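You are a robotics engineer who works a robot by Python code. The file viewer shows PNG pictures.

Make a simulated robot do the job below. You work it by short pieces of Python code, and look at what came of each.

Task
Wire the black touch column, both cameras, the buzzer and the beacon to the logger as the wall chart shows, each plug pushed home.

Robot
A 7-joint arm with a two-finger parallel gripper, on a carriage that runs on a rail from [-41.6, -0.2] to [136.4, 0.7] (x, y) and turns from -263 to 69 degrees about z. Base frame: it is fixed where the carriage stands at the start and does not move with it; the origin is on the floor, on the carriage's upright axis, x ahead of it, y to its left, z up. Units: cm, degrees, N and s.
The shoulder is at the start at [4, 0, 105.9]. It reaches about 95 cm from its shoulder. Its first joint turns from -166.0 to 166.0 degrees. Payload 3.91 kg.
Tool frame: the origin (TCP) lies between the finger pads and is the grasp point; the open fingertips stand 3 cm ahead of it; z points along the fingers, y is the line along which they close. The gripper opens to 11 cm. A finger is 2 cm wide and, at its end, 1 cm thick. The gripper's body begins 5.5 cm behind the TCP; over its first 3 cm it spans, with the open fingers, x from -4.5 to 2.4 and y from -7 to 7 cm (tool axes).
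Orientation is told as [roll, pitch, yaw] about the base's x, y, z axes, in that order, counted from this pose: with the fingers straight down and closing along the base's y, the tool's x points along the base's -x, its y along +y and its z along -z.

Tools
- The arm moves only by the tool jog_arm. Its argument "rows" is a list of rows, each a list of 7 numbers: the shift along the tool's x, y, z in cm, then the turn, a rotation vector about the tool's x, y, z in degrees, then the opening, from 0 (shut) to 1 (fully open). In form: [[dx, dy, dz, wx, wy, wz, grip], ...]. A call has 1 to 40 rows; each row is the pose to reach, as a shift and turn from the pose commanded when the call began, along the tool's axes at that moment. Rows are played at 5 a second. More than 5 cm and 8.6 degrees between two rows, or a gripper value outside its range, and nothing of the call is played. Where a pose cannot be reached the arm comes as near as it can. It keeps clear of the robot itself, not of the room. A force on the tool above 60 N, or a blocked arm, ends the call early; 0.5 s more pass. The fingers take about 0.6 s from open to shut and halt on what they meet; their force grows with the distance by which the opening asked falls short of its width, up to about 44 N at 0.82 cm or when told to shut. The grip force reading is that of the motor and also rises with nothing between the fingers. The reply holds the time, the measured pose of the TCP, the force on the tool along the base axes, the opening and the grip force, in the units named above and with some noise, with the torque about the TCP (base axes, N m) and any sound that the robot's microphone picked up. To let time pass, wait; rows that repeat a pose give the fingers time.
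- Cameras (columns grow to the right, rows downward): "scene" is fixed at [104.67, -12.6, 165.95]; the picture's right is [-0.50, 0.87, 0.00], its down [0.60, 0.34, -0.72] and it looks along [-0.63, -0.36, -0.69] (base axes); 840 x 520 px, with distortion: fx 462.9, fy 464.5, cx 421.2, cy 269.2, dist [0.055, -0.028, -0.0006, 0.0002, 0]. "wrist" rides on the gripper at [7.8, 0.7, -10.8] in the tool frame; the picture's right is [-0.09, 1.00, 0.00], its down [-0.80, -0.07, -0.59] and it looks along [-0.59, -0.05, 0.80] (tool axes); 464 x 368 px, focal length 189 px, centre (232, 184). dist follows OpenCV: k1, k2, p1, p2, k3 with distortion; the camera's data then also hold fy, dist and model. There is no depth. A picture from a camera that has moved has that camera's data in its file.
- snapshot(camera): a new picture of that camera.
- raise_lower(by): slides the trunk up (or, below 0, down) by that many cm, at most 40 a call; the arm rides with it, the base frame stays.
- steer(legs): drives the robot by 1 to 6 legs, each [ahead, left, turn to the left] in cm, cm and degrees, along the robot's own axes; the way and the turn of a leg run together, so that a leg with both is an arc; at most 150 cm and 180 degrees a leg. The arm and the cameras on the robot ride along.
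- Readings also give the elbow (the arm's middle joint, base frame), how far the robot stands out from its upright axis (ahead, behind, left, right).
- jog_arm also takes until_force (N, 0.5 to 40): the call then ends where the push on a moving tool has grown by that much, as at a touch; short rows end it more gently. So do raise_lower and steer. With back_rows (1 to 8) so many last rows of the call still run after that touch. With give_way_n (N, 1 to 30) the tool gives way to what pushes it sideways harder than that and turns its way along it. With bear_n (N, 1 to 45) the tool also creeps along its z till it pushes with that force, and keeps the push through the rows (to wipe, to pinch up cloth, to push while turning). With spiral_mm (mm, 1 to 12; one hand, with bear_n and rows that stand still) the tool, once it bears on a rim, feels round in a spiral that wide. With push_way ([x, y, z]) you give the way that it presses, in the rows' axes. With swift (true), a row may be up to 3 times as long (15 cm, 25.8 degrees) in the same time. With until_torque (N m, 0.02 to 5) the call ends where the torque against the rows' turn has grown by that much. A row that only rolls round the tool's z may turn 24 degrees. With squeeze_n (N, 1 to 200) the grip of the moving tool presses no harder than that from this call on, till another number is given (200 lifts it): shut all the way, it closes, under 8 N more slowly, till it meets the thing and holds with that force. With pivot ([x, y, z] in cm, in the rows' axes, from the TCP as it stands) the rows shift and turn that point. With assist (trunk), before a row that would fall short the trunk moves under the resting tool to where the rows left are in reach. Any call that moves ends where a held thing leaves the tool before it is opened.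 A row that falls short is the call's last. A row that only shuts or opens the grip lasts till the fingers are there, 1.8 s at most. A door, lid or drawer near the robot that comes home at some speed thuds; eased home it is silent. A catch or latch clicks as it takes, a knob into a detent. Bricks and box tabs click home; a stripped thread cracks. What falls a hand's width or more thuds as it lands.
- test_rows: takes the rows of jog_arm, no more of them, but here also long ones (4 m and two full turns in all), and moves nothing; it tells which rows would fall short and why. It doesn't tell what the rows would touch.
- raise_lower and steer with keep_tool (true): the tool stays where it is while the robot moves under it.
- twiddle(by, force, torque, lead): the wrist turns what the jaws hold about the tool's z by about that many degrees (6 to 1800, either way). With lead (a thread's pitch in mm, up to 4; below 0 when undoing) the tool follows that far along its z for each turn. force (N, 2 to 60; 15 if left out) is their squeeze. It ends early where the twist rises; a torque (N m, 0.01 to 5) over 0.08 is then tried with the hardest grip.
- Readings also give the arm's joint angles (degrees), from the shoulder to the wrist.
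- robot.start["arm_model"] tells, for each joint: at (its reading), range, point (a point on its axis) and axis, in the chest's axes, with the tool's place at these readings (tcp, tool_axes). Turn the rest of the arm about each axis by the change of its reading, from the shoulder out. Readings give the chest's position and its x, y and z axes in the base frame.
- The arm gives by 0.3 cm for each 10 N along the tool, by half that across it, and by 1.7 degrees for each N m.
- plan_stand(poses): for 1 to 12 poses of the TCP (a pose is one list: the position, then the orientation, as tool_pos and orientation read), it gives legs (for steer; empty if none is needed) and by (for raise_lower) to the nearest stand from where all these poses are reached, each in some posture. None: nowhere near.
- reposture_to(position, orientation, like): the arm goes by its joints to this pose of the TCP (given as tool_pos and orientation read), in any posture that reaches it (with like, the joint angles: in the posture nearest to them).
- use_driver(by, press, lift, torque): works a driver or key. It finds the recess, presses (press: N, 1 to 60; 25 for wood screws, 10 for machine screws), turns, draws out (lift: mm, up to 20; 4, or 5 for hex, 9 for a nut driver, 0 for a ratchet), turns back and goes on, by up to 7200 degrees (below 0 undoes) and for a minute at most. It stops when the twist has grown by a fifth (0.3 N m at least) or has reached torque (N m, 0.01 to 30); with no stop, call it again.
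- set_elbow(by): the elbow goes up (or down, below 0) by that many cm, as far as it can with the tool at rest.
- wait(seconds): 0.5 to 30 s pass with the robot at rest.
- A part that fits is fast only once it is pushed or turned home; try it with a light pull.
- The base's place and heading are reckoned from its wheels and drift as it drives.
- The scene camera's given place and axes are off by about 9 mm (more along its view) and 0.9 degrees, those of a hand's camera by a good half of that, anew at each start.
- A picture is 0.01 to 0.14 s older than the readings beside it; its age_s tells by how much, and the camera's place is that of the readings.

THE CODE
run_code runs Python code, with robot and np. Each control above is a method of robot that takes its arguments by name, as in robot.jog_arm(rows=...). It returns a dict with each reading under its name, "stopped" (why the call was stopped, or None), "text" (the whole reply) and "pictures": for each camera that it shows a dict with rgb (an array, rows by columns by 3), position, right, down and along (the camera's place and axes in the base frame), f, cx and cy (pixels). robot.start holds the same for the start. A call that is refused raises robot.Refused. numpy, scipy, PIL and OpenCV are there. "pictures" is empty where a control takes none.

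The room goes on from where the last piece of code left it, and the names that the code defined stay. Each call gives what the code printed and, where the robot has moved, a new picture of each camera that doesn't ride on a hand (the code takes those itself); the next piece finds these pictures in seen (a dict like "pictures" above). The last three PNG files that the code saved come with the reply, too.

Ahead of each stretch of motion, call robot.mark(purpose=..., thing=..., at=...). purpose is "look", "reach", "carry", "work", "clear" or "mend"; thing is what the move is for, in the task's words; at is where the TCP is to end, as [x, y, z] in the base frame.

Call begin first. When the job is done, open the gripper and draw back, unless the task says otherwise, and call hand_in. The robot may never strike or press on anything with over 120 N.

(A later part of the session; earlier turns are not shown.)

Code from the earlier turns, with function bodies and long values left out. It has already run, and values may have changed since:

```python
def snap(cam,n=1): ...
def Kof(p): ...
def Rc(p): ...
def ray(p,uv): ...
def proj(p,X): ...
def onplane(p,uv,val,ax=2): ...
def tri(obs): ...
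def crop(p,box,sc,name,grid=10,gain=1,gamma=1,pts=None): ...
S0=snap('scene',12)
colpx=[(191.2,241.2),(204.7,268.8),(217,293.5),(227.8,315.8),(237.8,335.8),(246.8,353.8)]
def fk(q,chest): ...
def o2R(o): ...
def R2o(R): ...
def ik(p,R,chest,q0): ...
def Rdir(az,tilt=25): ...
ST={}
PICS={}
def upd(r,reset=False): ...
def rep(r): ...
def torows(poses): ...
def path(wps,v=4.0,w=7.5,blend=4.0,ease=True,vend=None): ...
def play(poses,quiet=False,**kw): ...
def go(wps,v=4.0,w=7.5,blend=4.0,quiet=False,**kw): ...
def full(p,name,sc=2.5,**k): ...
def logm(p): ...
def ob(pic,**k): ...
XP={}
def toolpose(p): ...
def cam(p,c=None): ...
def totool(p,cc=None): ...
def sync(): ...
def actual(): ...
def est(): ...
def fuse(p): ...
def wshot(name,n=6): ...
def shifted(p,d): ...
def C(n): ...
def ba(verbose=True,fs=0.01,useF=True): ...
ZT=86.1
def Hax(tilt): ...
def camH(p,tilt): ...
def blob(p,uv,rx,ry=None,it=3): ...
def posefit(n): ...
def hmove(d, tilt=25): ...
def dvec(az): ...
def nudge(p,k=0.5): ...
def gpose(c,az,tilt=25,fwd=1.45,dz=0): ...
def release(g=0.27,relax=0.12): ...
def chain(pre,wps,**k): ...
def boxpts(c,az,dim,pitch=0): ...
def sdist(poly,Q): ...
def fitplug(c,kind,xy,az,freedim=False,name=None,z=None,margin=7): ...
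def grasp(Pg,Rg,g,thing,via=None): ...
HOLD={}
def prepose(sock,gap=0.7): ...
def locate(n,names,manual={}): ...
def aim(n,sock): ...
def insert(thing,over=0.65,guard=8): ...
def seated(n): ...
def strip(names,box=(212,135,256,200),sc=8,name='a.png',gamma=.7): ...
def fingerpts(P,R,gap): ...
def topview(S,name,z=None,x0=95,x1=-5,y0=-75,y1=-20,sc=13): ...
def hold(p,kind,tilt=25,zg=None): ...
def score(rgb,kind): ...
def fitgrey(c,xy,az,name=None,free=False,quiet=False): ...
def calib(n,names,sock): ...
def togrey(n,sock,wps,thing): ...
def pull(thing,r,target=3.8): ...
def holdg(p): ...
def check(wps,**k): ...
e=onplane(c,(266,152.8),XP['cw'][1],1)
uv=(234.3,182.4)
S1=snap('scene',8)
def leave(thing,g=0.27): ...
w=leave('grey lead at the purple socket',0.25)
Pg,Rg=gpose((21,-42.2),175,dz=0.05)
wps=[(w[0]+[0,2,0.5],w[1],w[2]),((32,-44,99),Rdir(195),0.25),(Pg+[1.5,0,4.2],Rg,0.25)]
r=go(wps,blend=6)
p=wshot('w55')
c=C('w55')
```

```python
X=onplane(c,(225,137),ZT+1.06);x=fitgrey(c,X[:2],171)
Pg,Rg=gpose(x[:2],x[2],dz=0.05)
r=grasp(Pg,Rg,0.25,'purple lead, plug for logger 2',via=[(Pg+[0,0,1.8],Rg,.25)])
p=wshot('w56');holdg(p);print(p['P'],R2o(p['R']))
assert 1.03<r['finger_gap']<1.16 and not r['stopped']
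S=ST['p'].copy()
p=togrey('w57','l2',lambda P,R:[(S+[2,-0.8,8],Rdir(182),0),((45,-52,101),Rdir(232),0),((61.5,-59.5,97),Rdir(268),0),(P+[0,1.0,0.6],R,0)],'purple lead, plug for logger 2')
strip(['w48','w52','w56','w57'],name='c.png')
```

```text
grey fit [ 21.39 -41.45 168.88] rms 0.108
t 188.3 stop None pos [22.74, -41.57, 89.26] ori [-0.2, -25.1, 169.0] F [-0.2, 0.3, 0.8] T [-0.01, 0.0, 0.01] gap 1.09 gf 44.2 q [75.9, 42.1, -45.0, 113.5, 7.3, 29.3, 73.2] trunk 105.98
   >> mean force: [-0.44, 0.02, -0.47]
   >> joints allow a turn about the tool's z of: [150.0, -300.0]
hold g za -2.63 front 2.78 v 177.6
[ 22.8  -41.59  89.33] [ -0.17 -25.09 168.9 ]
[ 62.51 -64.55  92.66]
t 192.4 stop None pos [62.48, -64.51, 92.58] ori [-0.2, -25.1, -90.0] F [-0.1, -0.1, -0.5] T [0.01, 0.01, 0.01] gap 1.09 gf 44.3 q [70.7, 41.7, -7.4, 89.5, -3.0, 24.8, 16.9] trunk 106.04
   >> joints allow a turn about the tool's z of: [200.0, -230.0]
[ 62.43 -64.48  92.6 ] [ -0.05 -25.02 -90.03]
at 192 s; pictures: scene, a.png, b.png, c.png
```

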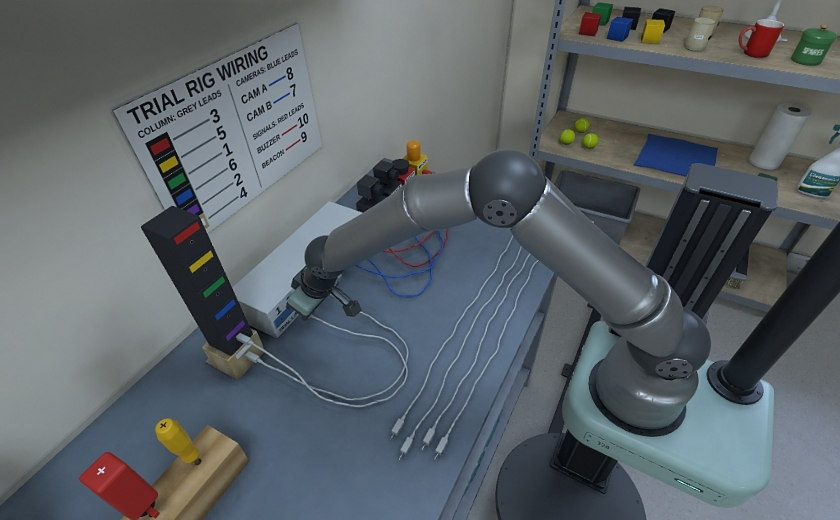

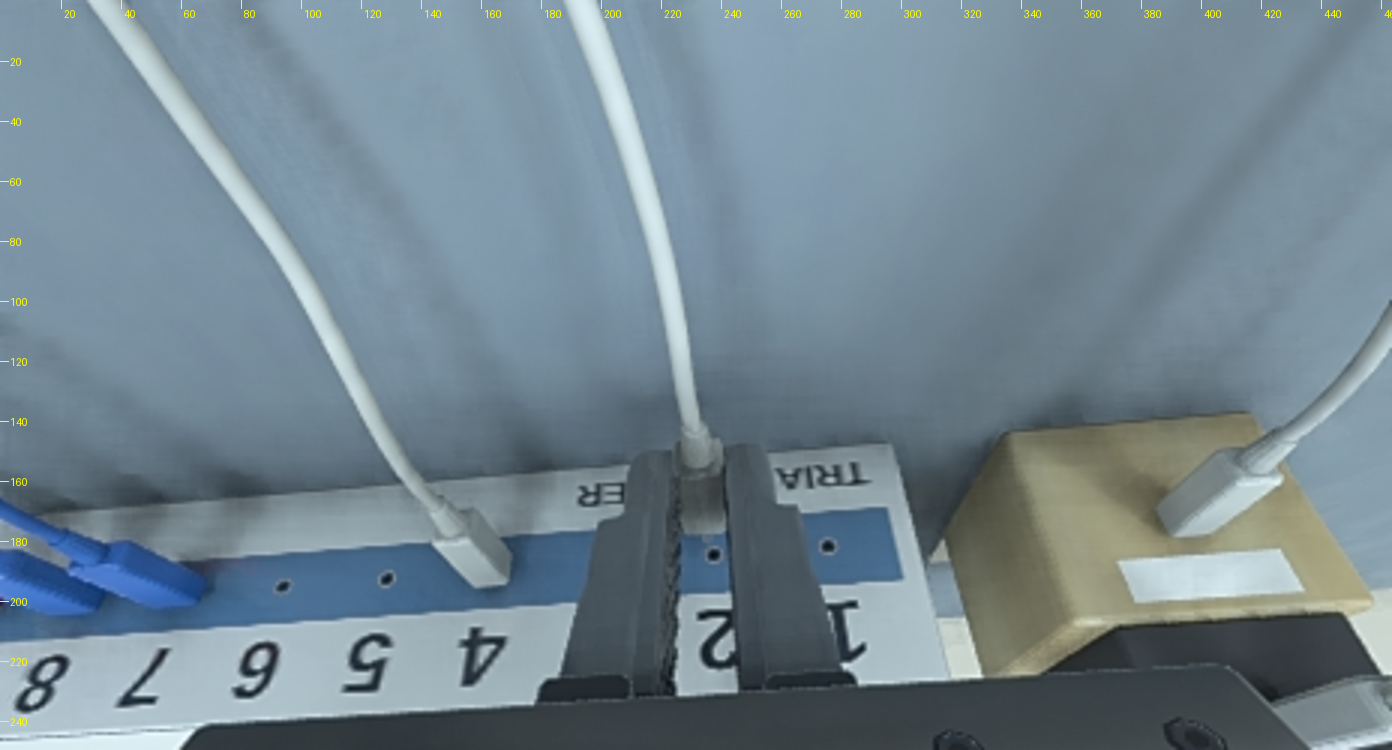

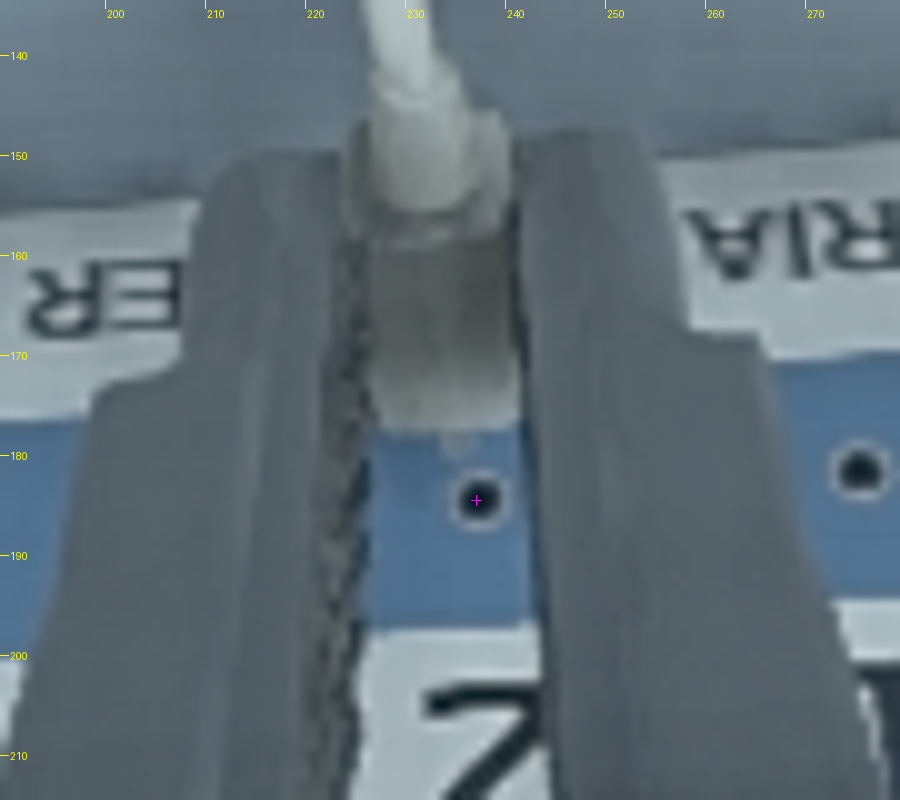

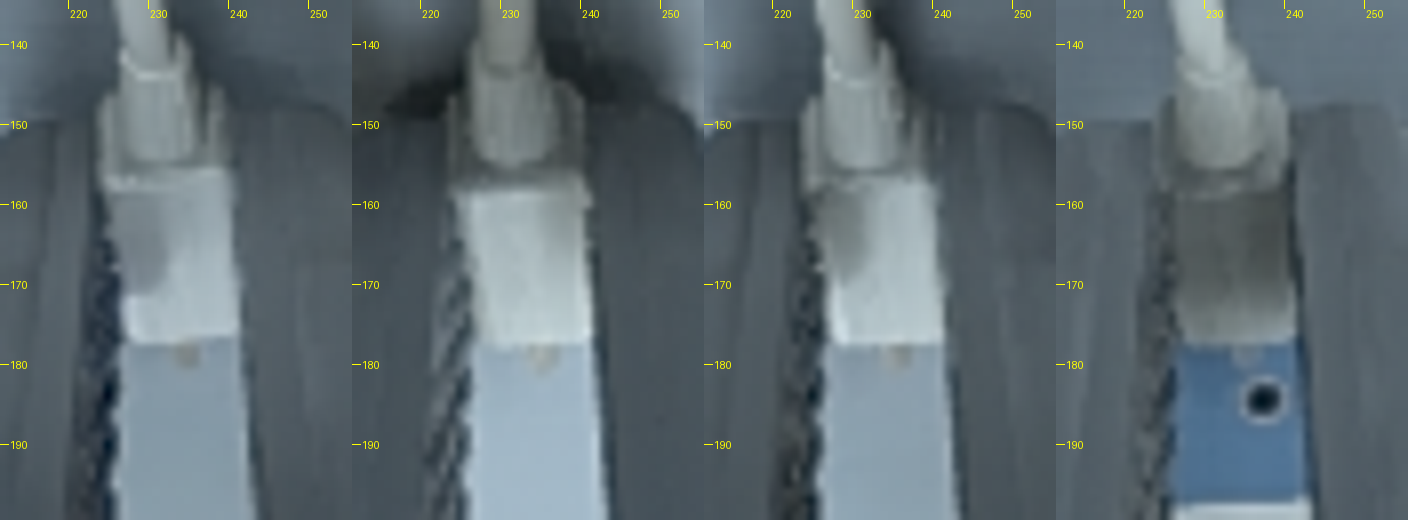

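```python
HOLD.update(za=-2.67,front=2.86,lat=0.0)
locate('w57',['l6','l5'],dict(l2=(237.4,184.4),l1=(275.5,181.5)));aim('w57','l2')
r=insert('purple lead, plug into logger 2',guard=10)
if 'snap' in r['text']: r=pull('purple lead at logger 2',r,3.2)
p=seated('w58');print(p['P']-PICS['w57']['P'])
calib('w58',['l6','l5'],'l2')
S1=snap('scene',8);topview(S1,'a.png')
```

```text
locate [-0.02  0.07  0.06 -0.   -0.   -0.02] {'l6': (array([ 93.9, 195.1]), array([-0.1,  0. ])), 'l5': (array([128.5, 192.6]), array([-0.2, -0.1])), 'l2': (array([237.4, 184.4]), array([-0., -0.])), 'l1': (array([275.5, 181.5]), array([0.2, 0.1]))}
socket in plug axes [ 5.02  0.11 -2.62] left 0.11 up 0.05 travel 2.16
t 196.4 stop None pos [62.61, -66.71, 92.67] ori [-0.2, -24.0, -89.8] F [-0.3, 21.6, 2.2] T [0.4, 0.02, 0.03] gap 1.09 gf 43.8 q [72.0, 44.9, -6.5, 82.7, -2.4, 29.4, 15.7] trunk 105.94
   >> joints allow a turn about the tool's z of: [200.0, -230.0]
   >> heard: snap
t 197.5 stop None pos [62.52, -66.49, 92.7] ori [-0.2, -25.4, -89.9] F [0.9, -5.1, -0.7] T [-0.03, 0.0, 0.01] gap 1.09 gf 44.1 q [71.4, 44.1, -7.0, 84.6, -2.6, 26.8, 16.2] trunk 106.01
   >> mean force: [-0.06, -4.33, -1.63]
   >> joints allow a turn about the tool's z of: [200.0, -230.0]
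[ 0.11 -2.    0.14]
locate [-0.01  0.02 -0.02  0.   -0.   -0.  ] {'l6': (array([ 75.5, 184.4]), array([ 0., -0.])), 'l5': (array([113.7, 181.5]), array([-0., -0.]))}
w58 l2 socket in plug axes when seated [ 2.95 -0.01 -2.7 ]
at 198 s; pictures: scene, b.png, a.png
```

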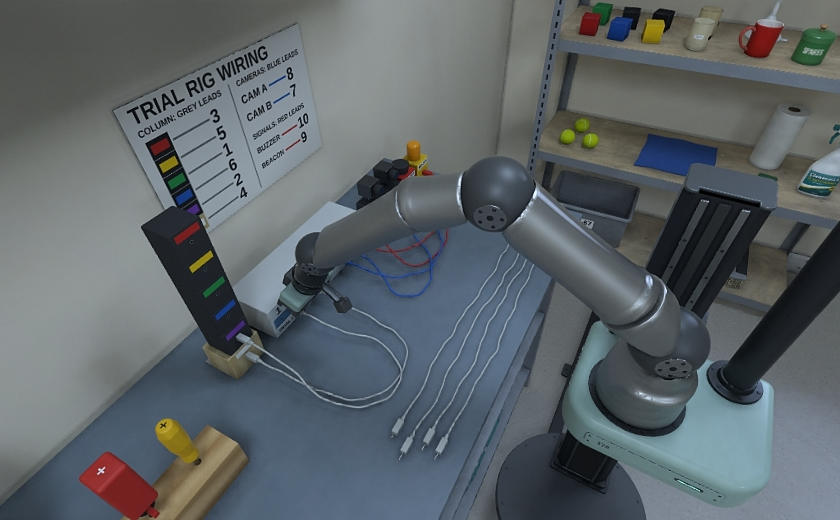

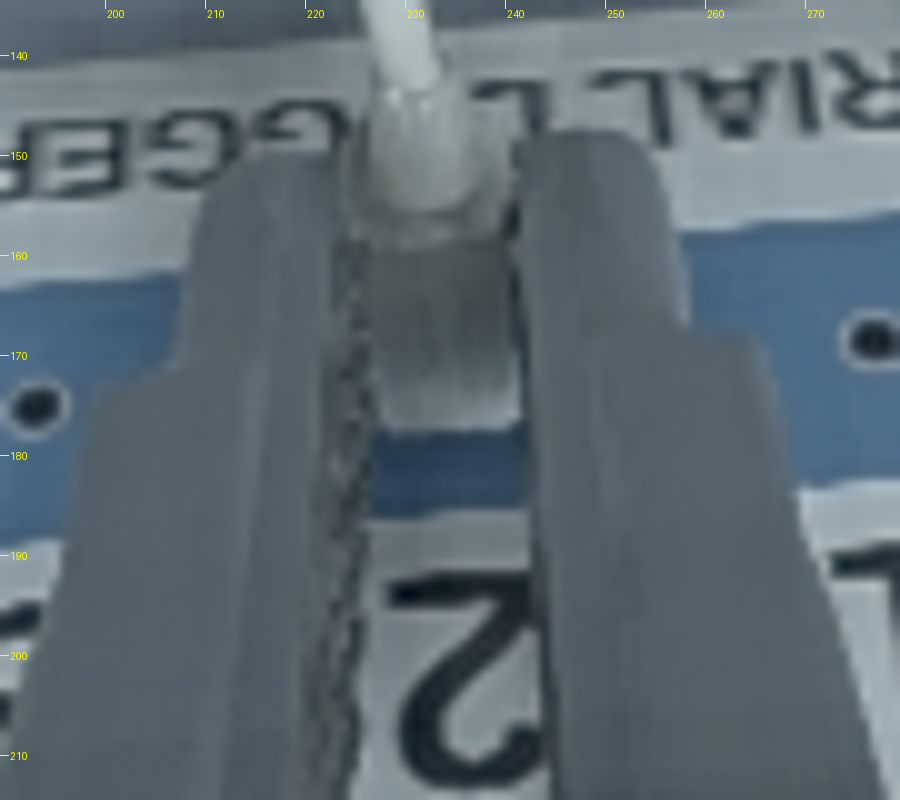

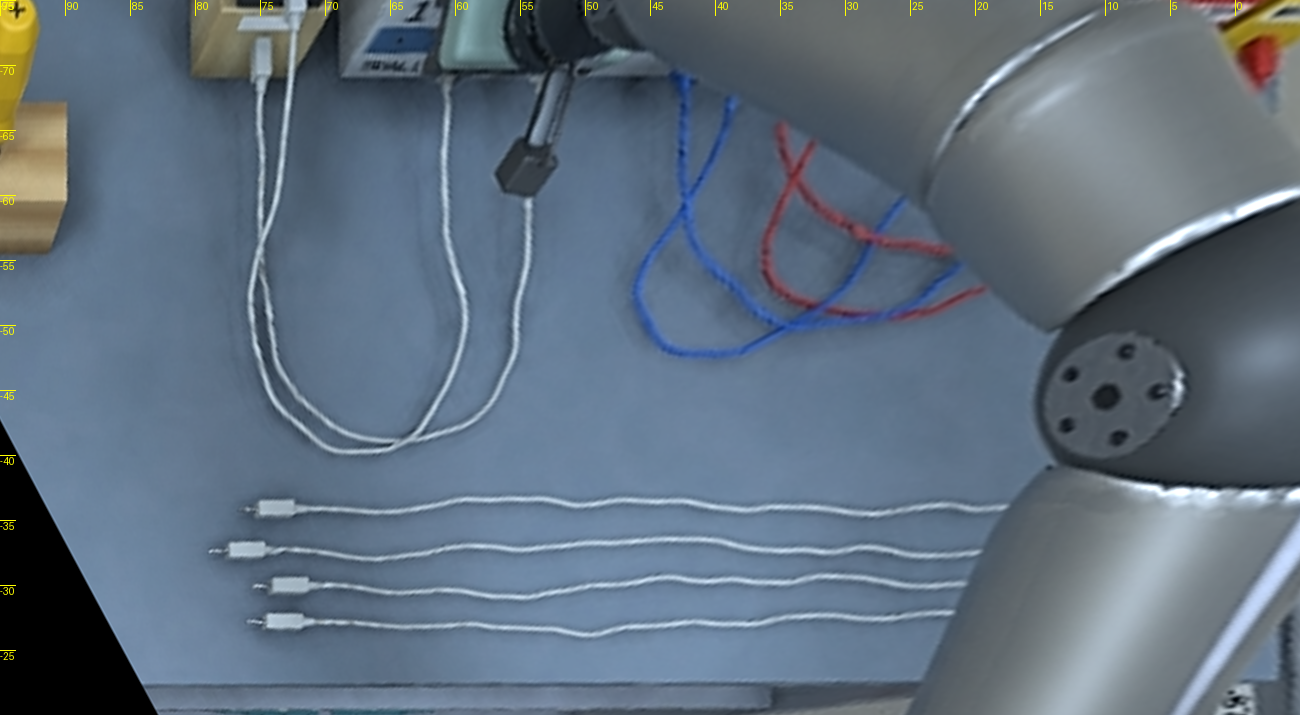

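```python
def reachgrey(n,w,xy,az,via,thing,g=0.21,h=2.5):
    Pg,Rg=gpose(xy,az,dz=0.05);end=Pg-0.3*dvec(az)+[0,0,h]
    wps=[w]+[(a,b,g) for a,b in via]+[(end,Rg,g)]
    t=check(wps,blend=5)
    assert 'every row is in reach' in t['text']
    robot.mark(purpose='reach',thing=thing,at=list(end))
    r=go(wps,blend=5)
    p=wshot(n);nudge(p,.7);c=C(n);full(p,'a.png',3,gamma=.8)
    return fitgrey(c,xy,az,'b.png')
w=leave('purple lead at logger 2',0.21)
x=reachgrey('w59',(w[0]+[0,1.5,1.5],w[1],w[2]),(73.96,-35.81),361,[((69,-41,98),Rdir(345))],'grey lead, plug for the blue socket')
```

```text
17 every row is in reach
t 202.1 stop None pos [72.1, -35.69, 91.63] ori [-0.3, -25.0, 1.1] F [0.0, 0.8, 0.7] T [-0.02, -0.02, 0.02] gap 2.28 gf 0.0 q [108.9, 31.3, 48.9, 128.1, -0.1, 20.0, -67.8] trunk 105.96
   >> joints allow a turn about the tool's z of: [290.0, -160.0]
cmd offset [-0.07  0.17 -0.17] [-0.23  0.   -0.07]
grey fit [ 73.85 -35.72 360.64] rms 0.148
at 202 s; pictures: scene, a.png, b.png
```

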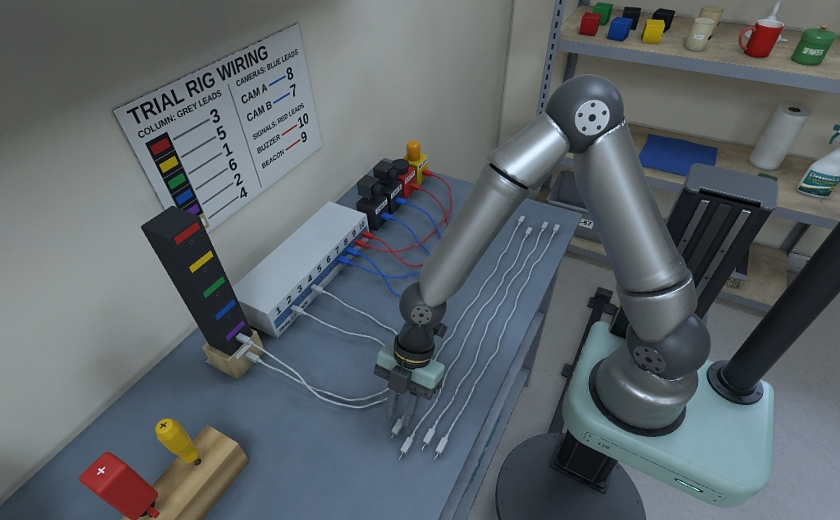

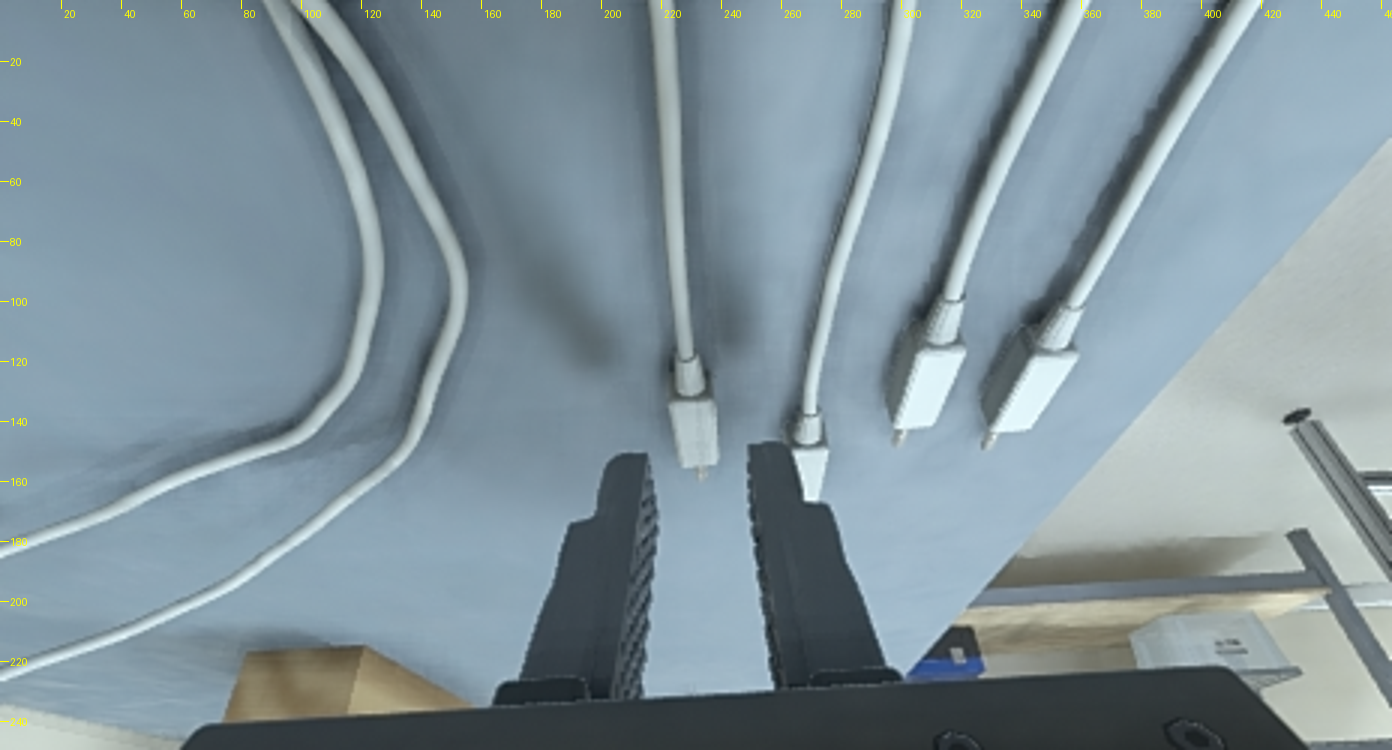

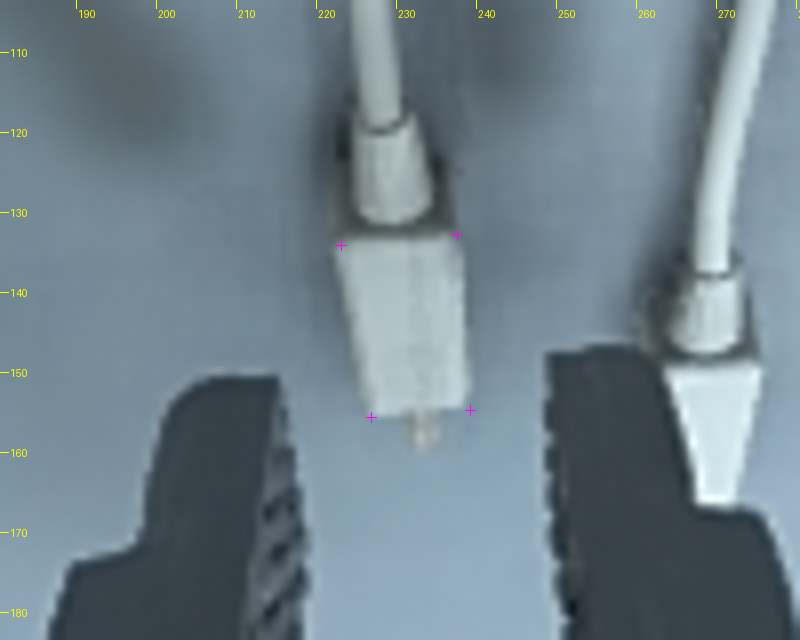

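```python
for i,n in enumerate(['cb','cg','cy','cr']): XP[n]=XP['cp']+[0,0,6.0*(i+1)]
def getgrey(n,x,thing,g=0.21,via=False):
    Pg,Rg=gpose(x[:2],x[2],dz=0.05)
    r=grasp(Pg,Rg,g,thing,via=[(Pg+[0,0,1.8],Rg,g)] if via else None)
    p=wshot(n);holdg(p);print(p['P'],R2o(p['R']))
    assert 1.03<r['finger_gap']<1.16 and not r['stopped']
    return ST['p'].copy()
S=getgrey('w60',x,'grey lead, plug for the blue socket')
p=togrey('w61','cb',lambda P,R:[(S+[1,-1.5,10],Rdir(350),0),((76,-58,P[2]+.5),Rdir(275),0)],'grey lead, plug for the blue socket')
strip(['w52','w56','w60','w61'],name='c.png')
```

```text
t 204.2 stop None pos [72.42, -35.89, 89.28] ori [0.1, -24.8, 0.5] F [0.2, -0.5, 0.1] T [0.01, 0.0, 0.02] gap 1.05 gf 43.8 q [105.5, 34.1, 45.4, 127.9, -1.5, 17.1, -67.0] trunk 105.96
   >> mean force: [0.03, -0.64, 0.26]
   >> joints allow a turn about the tool's z of: [300.0, -170.0]
hold g za -2.63 front 2.58 v 176.4
[ 72.47 -35.81  89.32] [  0.15 -24.82   0.53]
[ 76.25 -64.75 104.59]
t 208.1 stop None pos [76.2, -64.83, 104.5] ori [-0.1, -24.8, -89.8] F [0.0, -0.4, 0.9] T [0.01, 0.04, -0.01] gap 1.05 gf 44.4 q [63.1, 41.1, -0.8, 69.4, -13.7, 47.8, 33.1] trunk 105.96
   >> joints allow a turn about the tool's z of: [170.0, -230.0]
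[ 76.2  -64.83 104.45] [ -0.12 -24.76 -89.8 ]
at 208 s; pictures: scene, a.png, b.png, c.png
```

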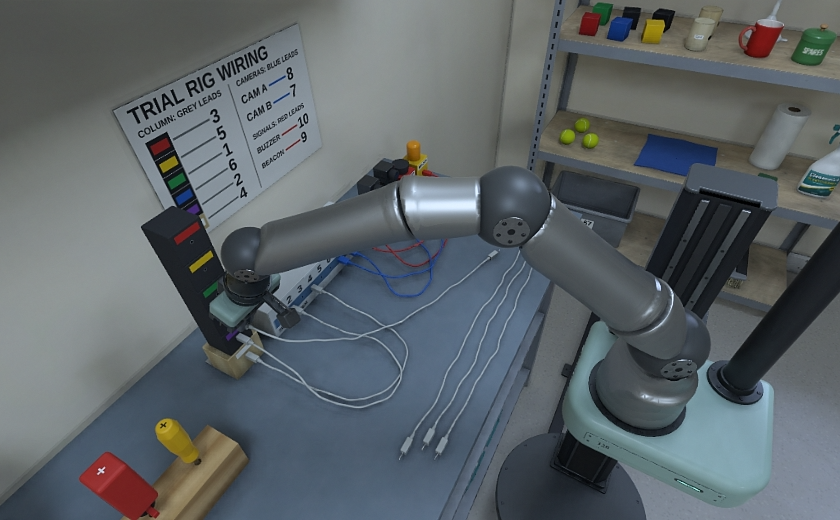

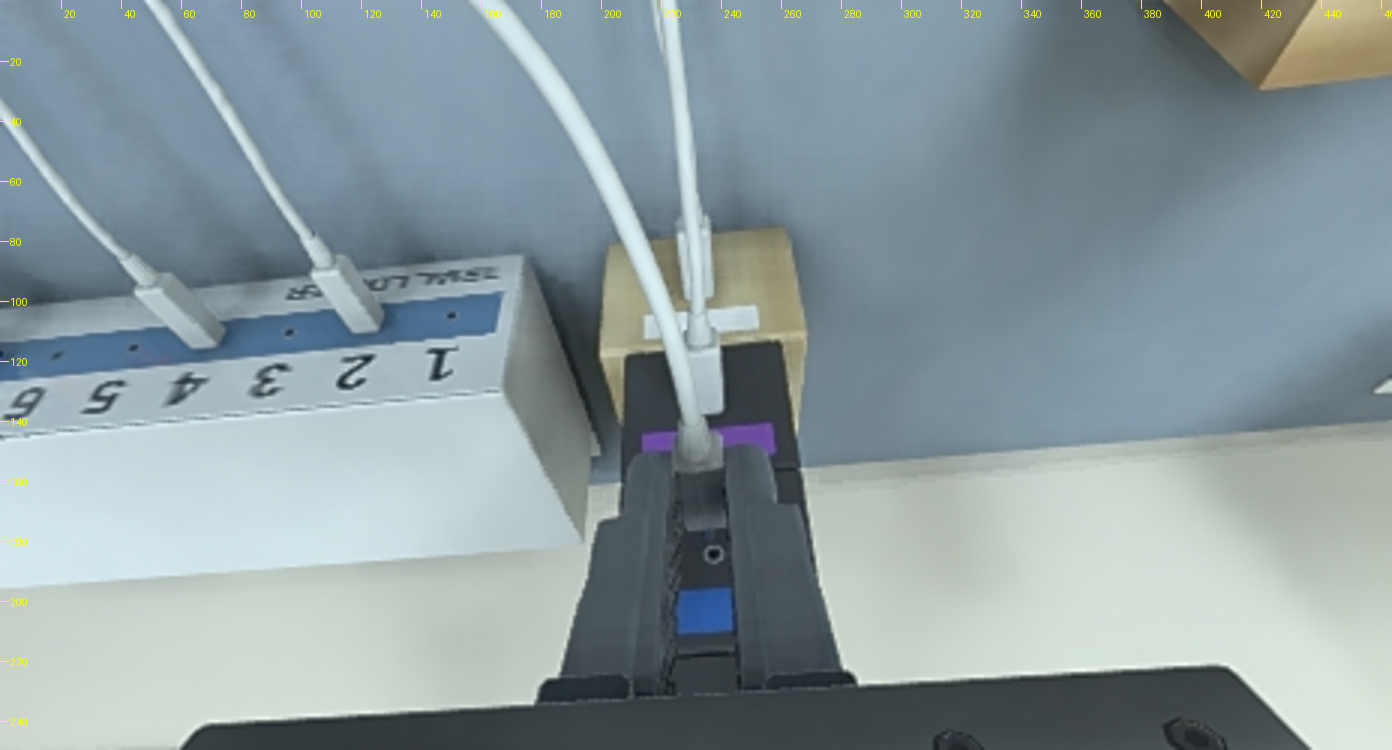

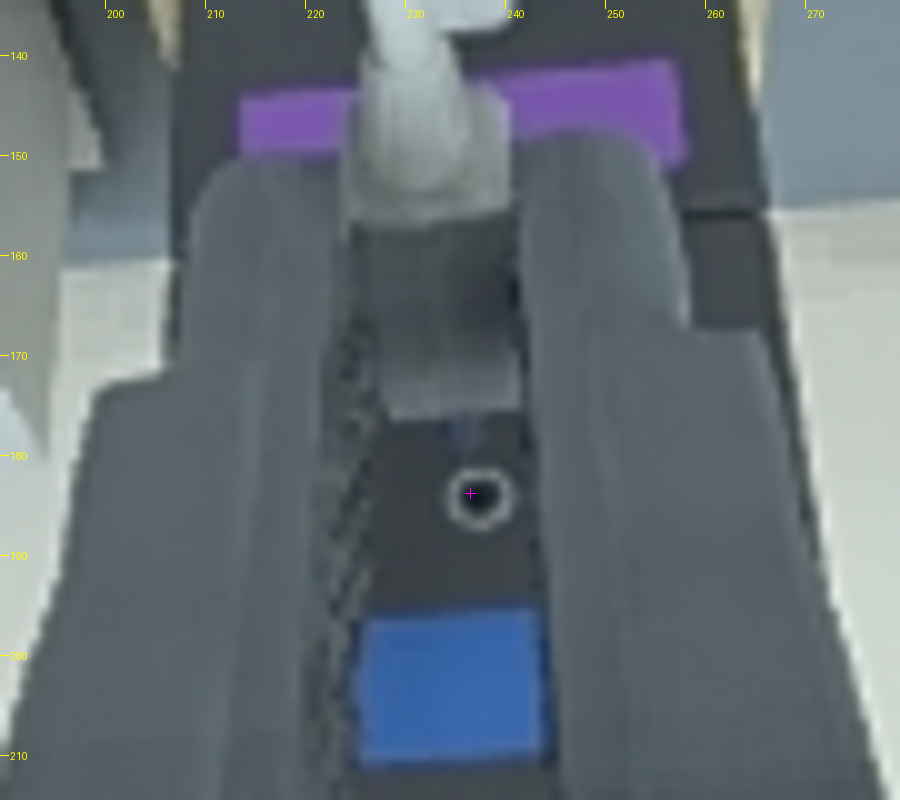

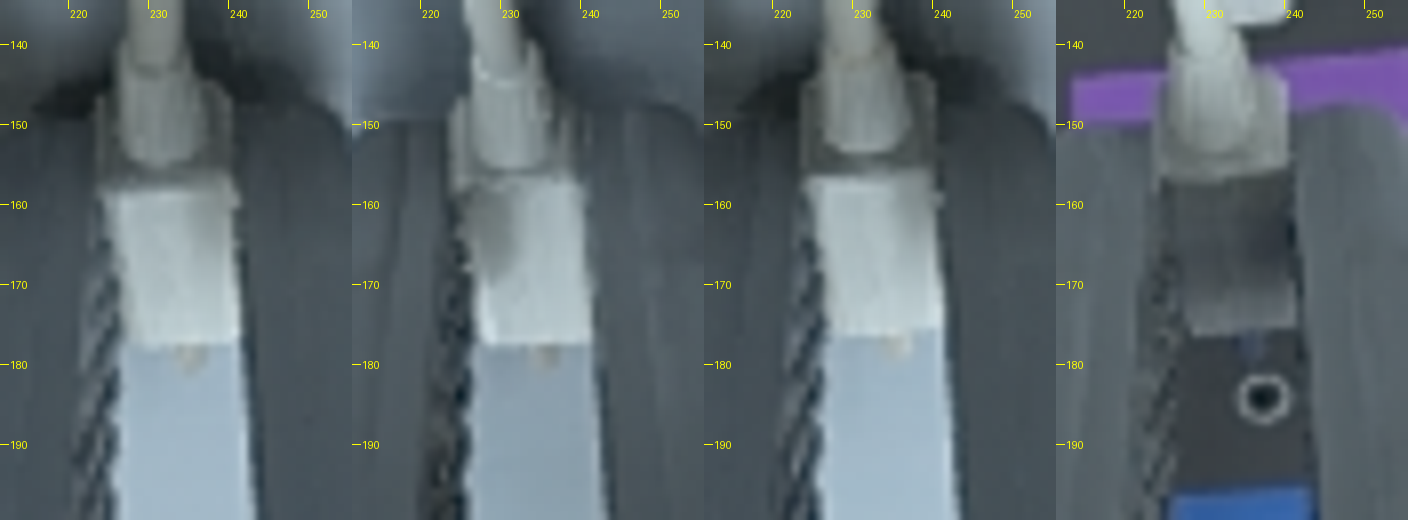

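```python
def colaim(n,sock,uv,names):
    locate(n,names);c=C(n);X=onplane(c,uv,-69.43,1);print(sock,'seen',X,'expected',XP[sock]);XP[sock]=X;ob(n,**{sock:uv});aim(n,sock)
HOLD.update(za=-2.66,front=2.64,lat=0.02)
colaim('w61','cb',(237.3,184.2),['l1','l3','l5'])
r=insert('grey lead, plug into the blue socket',guard=10)
if 'snap' in r['text']: r=pull('grey lead at the blue socket',r,2.0)
p=seated('w62');print(p['P']-PICS['w61']['P'])
calib('w62',['l1','l3'],'cb')
S1=snap('scene',8);topview(S1,'a.png')
```

```text
locate [-0.06  0.01 -0.    0.    0.   -0.01] {'l1': (array([150.1, 104.7]), array([-0.3,  0.1])), 'l3': (array([ 95.9, 110.5]), array([ 0.1, -0.1])), 'l5': (array([ 44. , 115.5]), array([ 0.1, -0. ]))}
cb seen [ 76.26 -69.43 102.  ] expected [ 76.25 -69.43 101.97]
socket in plug axes [ 4.63  0.11 -2.43] left 0.09 up 0.23 travel 1.99
t 212.1 stop None pos [76.32, -66.63, 104.78] ori [-0.2, -23.8, -90.3] F [-5.5, 23.4, -0.2] T [0.5, 0.13, -0.14] gap 1.05 gf 43.9 q [64.0, 45.0, -0.5, 61.7, -12.7, 52.5, 31.6] trunk 105.93
   >> joints allow a turn about the tool's z of: [170.0, -220.0]
   >> heard: snap
t 213.3 stop None pos [76.38, -66.7, 104.66] ori [0.1, -25.2, -90.4] F [-0.3, -3.2, -2.9] T [0.01, 0.0, 0.05] gap 1.05 gf 44.3 q [63.6, 43.6, -1.0, 64.4, -13.1, 49.7, 32.4] trunk 105.93
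   >> mean force: [-0.12, -3.22, -2.13]
   >> joints allow a turn about the tool's z of: [170.0, -220.0]
[ 0.15 -1.83  0.26]
locate [-0.08  0.04  0.04  0.01  0.04 -0.  ] {'l1': (array([141.8,  90.4]), array([-0. , -0.3])), 'l3': (array([85.1, 96.5]), array([-0.2,  0.3]))}
w62 cb socket in plug axes when seated [ 2.81 -0.   -2.76]
at 213 s; pictures: scene, b.png, a.png
```

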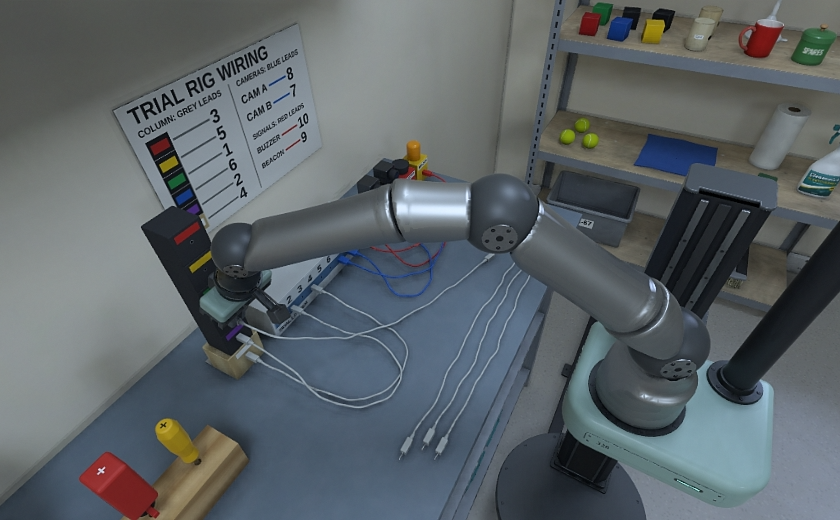

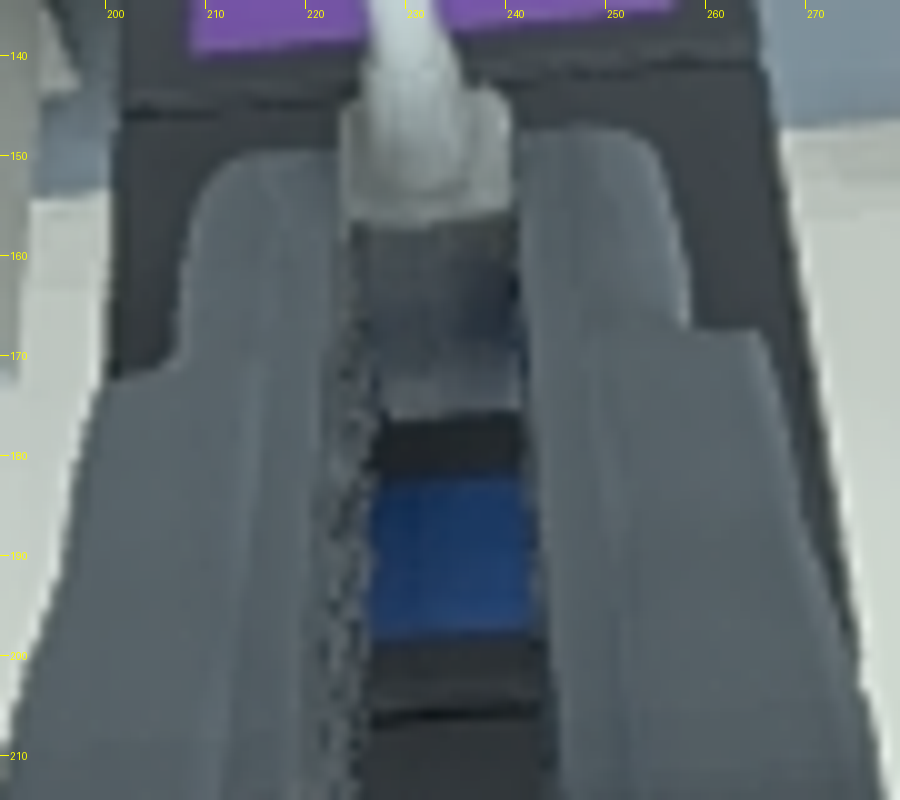

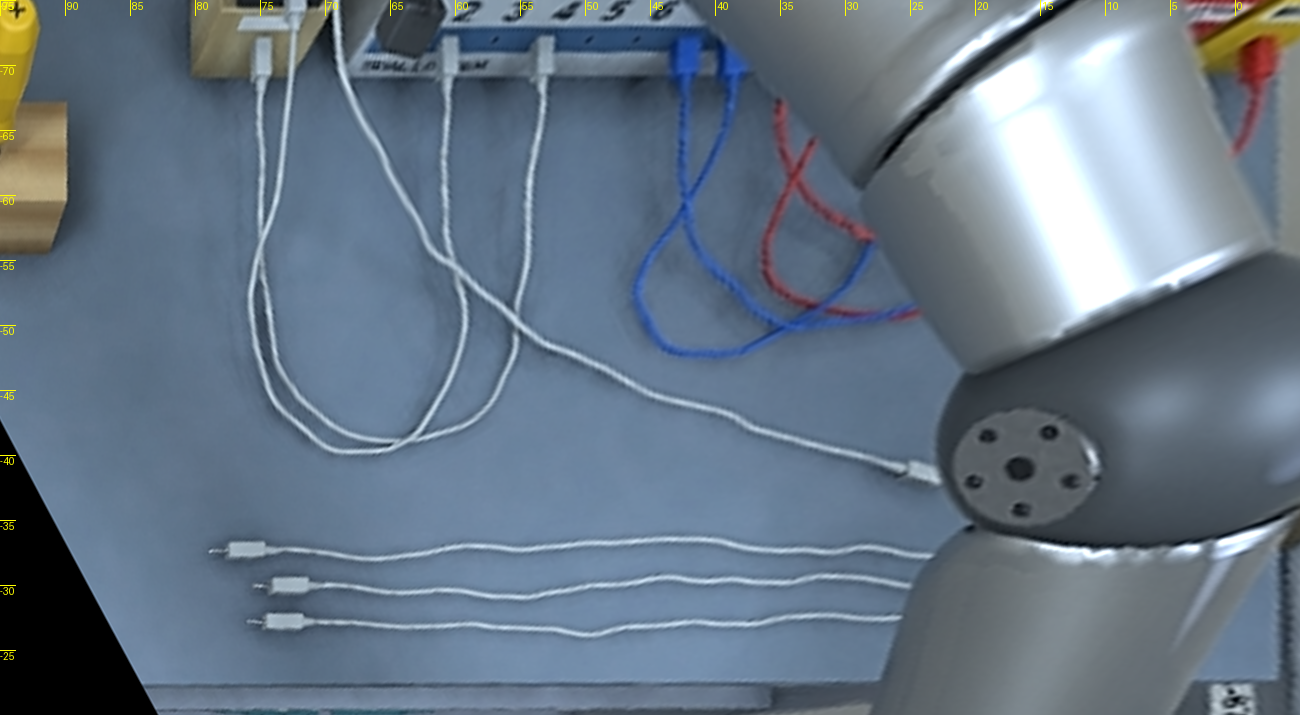

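```python
w=leave('grey lead at the blue socket',0.25)
x=reachgrey('w63',(w[0]+[0,2,0.5],w[1],w[2]),(23.9,-38.5),164,[((35,-42,100),Rdir(190))],'blue-socket lead, plug for logger 6',g=0.25,h=3)
```

```text
20 every row is in reach
t 218.3 stop None pos [25.66, -38.98, 92.44] ori [-0.3, -25.1, 164.0] F [-0.7, 0.2, -0.5] T [0.01, 0.01, 0.03] gap 2.75 gf 0.0 q [79.2, 31.4, -36.1, 118.1, -12.6, 34.3, 95.4] trunk 105.94
   >> joints allow a turn about the tool's z of: [140.0, -300.0]
cmd offset [ 0.1  -0.03  0.06] [ 0.31 -0.07 -0.19]
grey fit [ 24.28 -38.55 161.63] rms 0.121
at 218 s; pictures: scene, a.png, b.png
```

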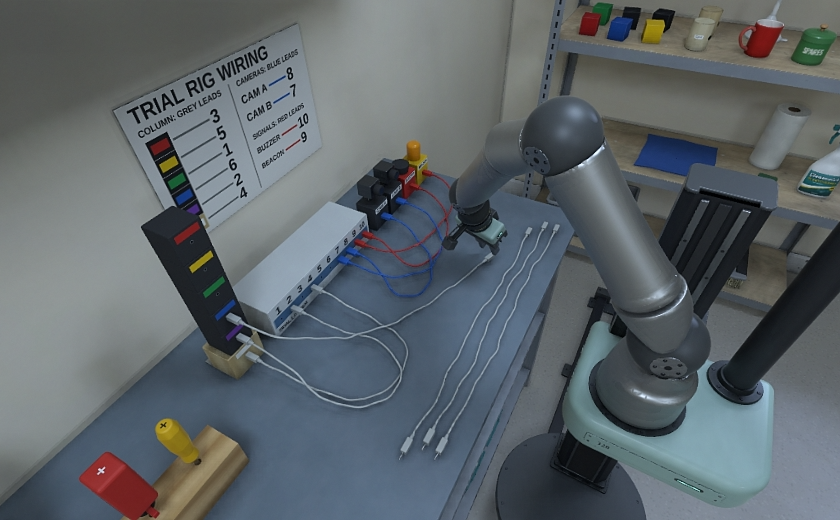

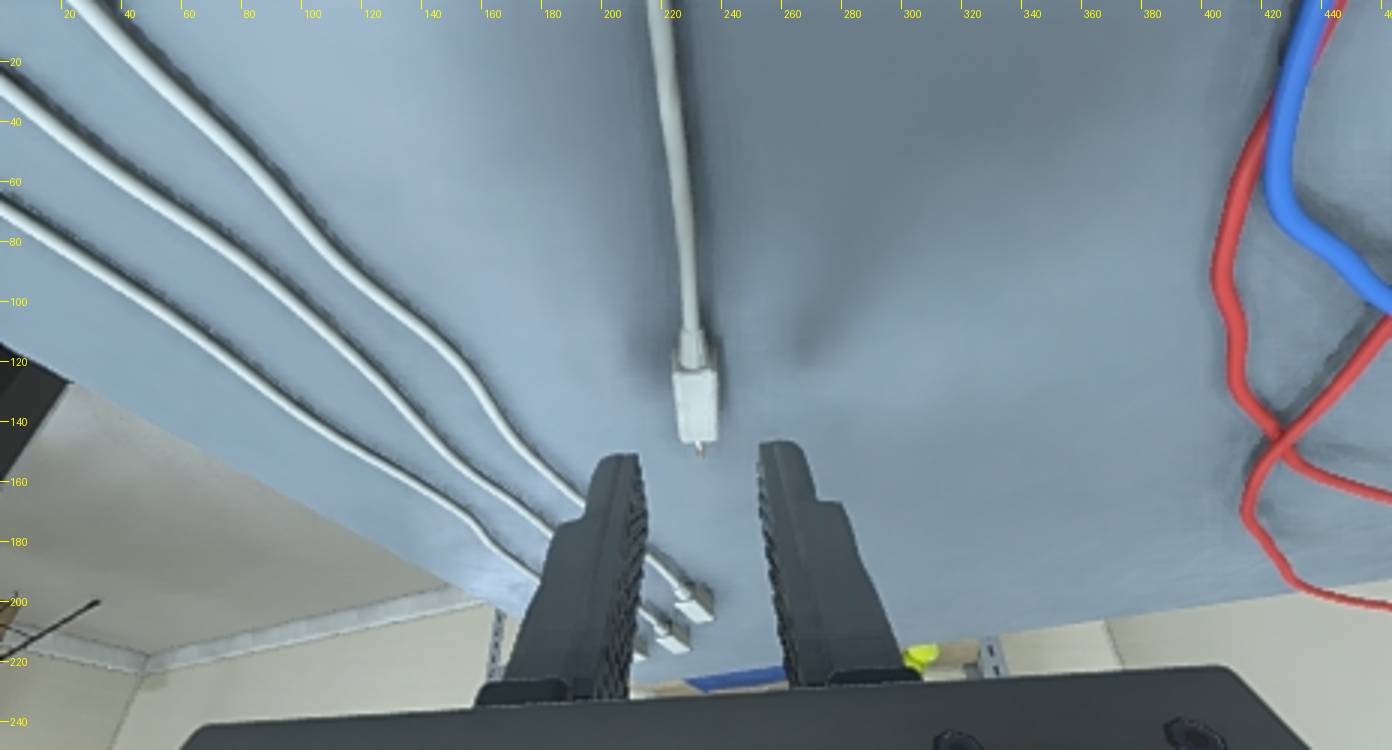

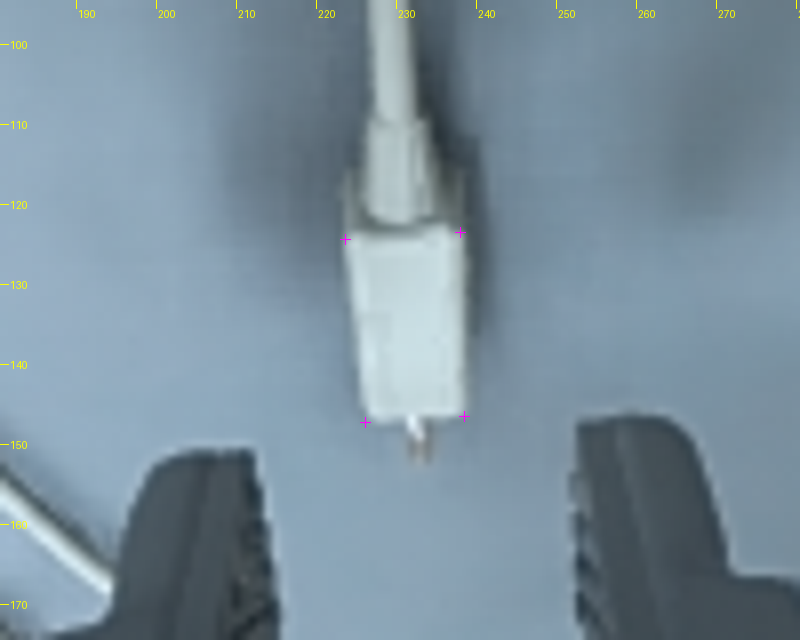

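```python
S=getgrey('w64',x,'blue-socket lead, plug for logger 6',g=0.25)
p=togrey('w65','l6',lambda P,R:[(S+[2,-1.5,8],Rdir(176),0),((39,-50,100),Rdir(228),0),((48.5,-59.5,96.5),Rdir(268),0),(P+[0,1.0,0.6],R,0)],'blue-socket lead, plug for logger 6')
strip(['w56','w60','w64','w65'],name='c.png')
```

```text
t 220.7 stop None pos [25.62, -38.96, 89.63] ori [0.3, -25.2, 161.3] F [-0.2, -0.6, 1.2] T [0.0, 0.02, 0.02] gap 1.07 gf 43.9 q [79.5, 35.7, -35.7, 118.4, -10.5, 30.8, 97.6] trunk 105.94
   >> mean force: [-0.14, -0.05, 1.07]
   >> joints allow a turn about the tool's z of: [140.0, -310.0]
hold g za -2.78 front 2.85 v 176.5
[ 25.63 -38.95  89.62] [  0.29 -25.2  161.29]
[ 48.51 -64.55  92.82]
t 225.0 stop None pos [48.64, -64.4, 92.87] ori [-0.2, -25.3, -89.8] F [-1.0, 0.1, 0.9] T [0.01, -0.01, 0.0] gap 1.09 gf 44.2 q [96.4, 39.4, 9.7, 93.6, -15.5, 22.8, 12.1] trunk 105.98
   >> joints allow a turn about the tool's z of: [220.0, -220.0]
[ 48.73 -64.42  92.92] [ -0.19 -25.21 -89.75]
at 225 s; pictures: scene, a.png, b.png, c.png
```

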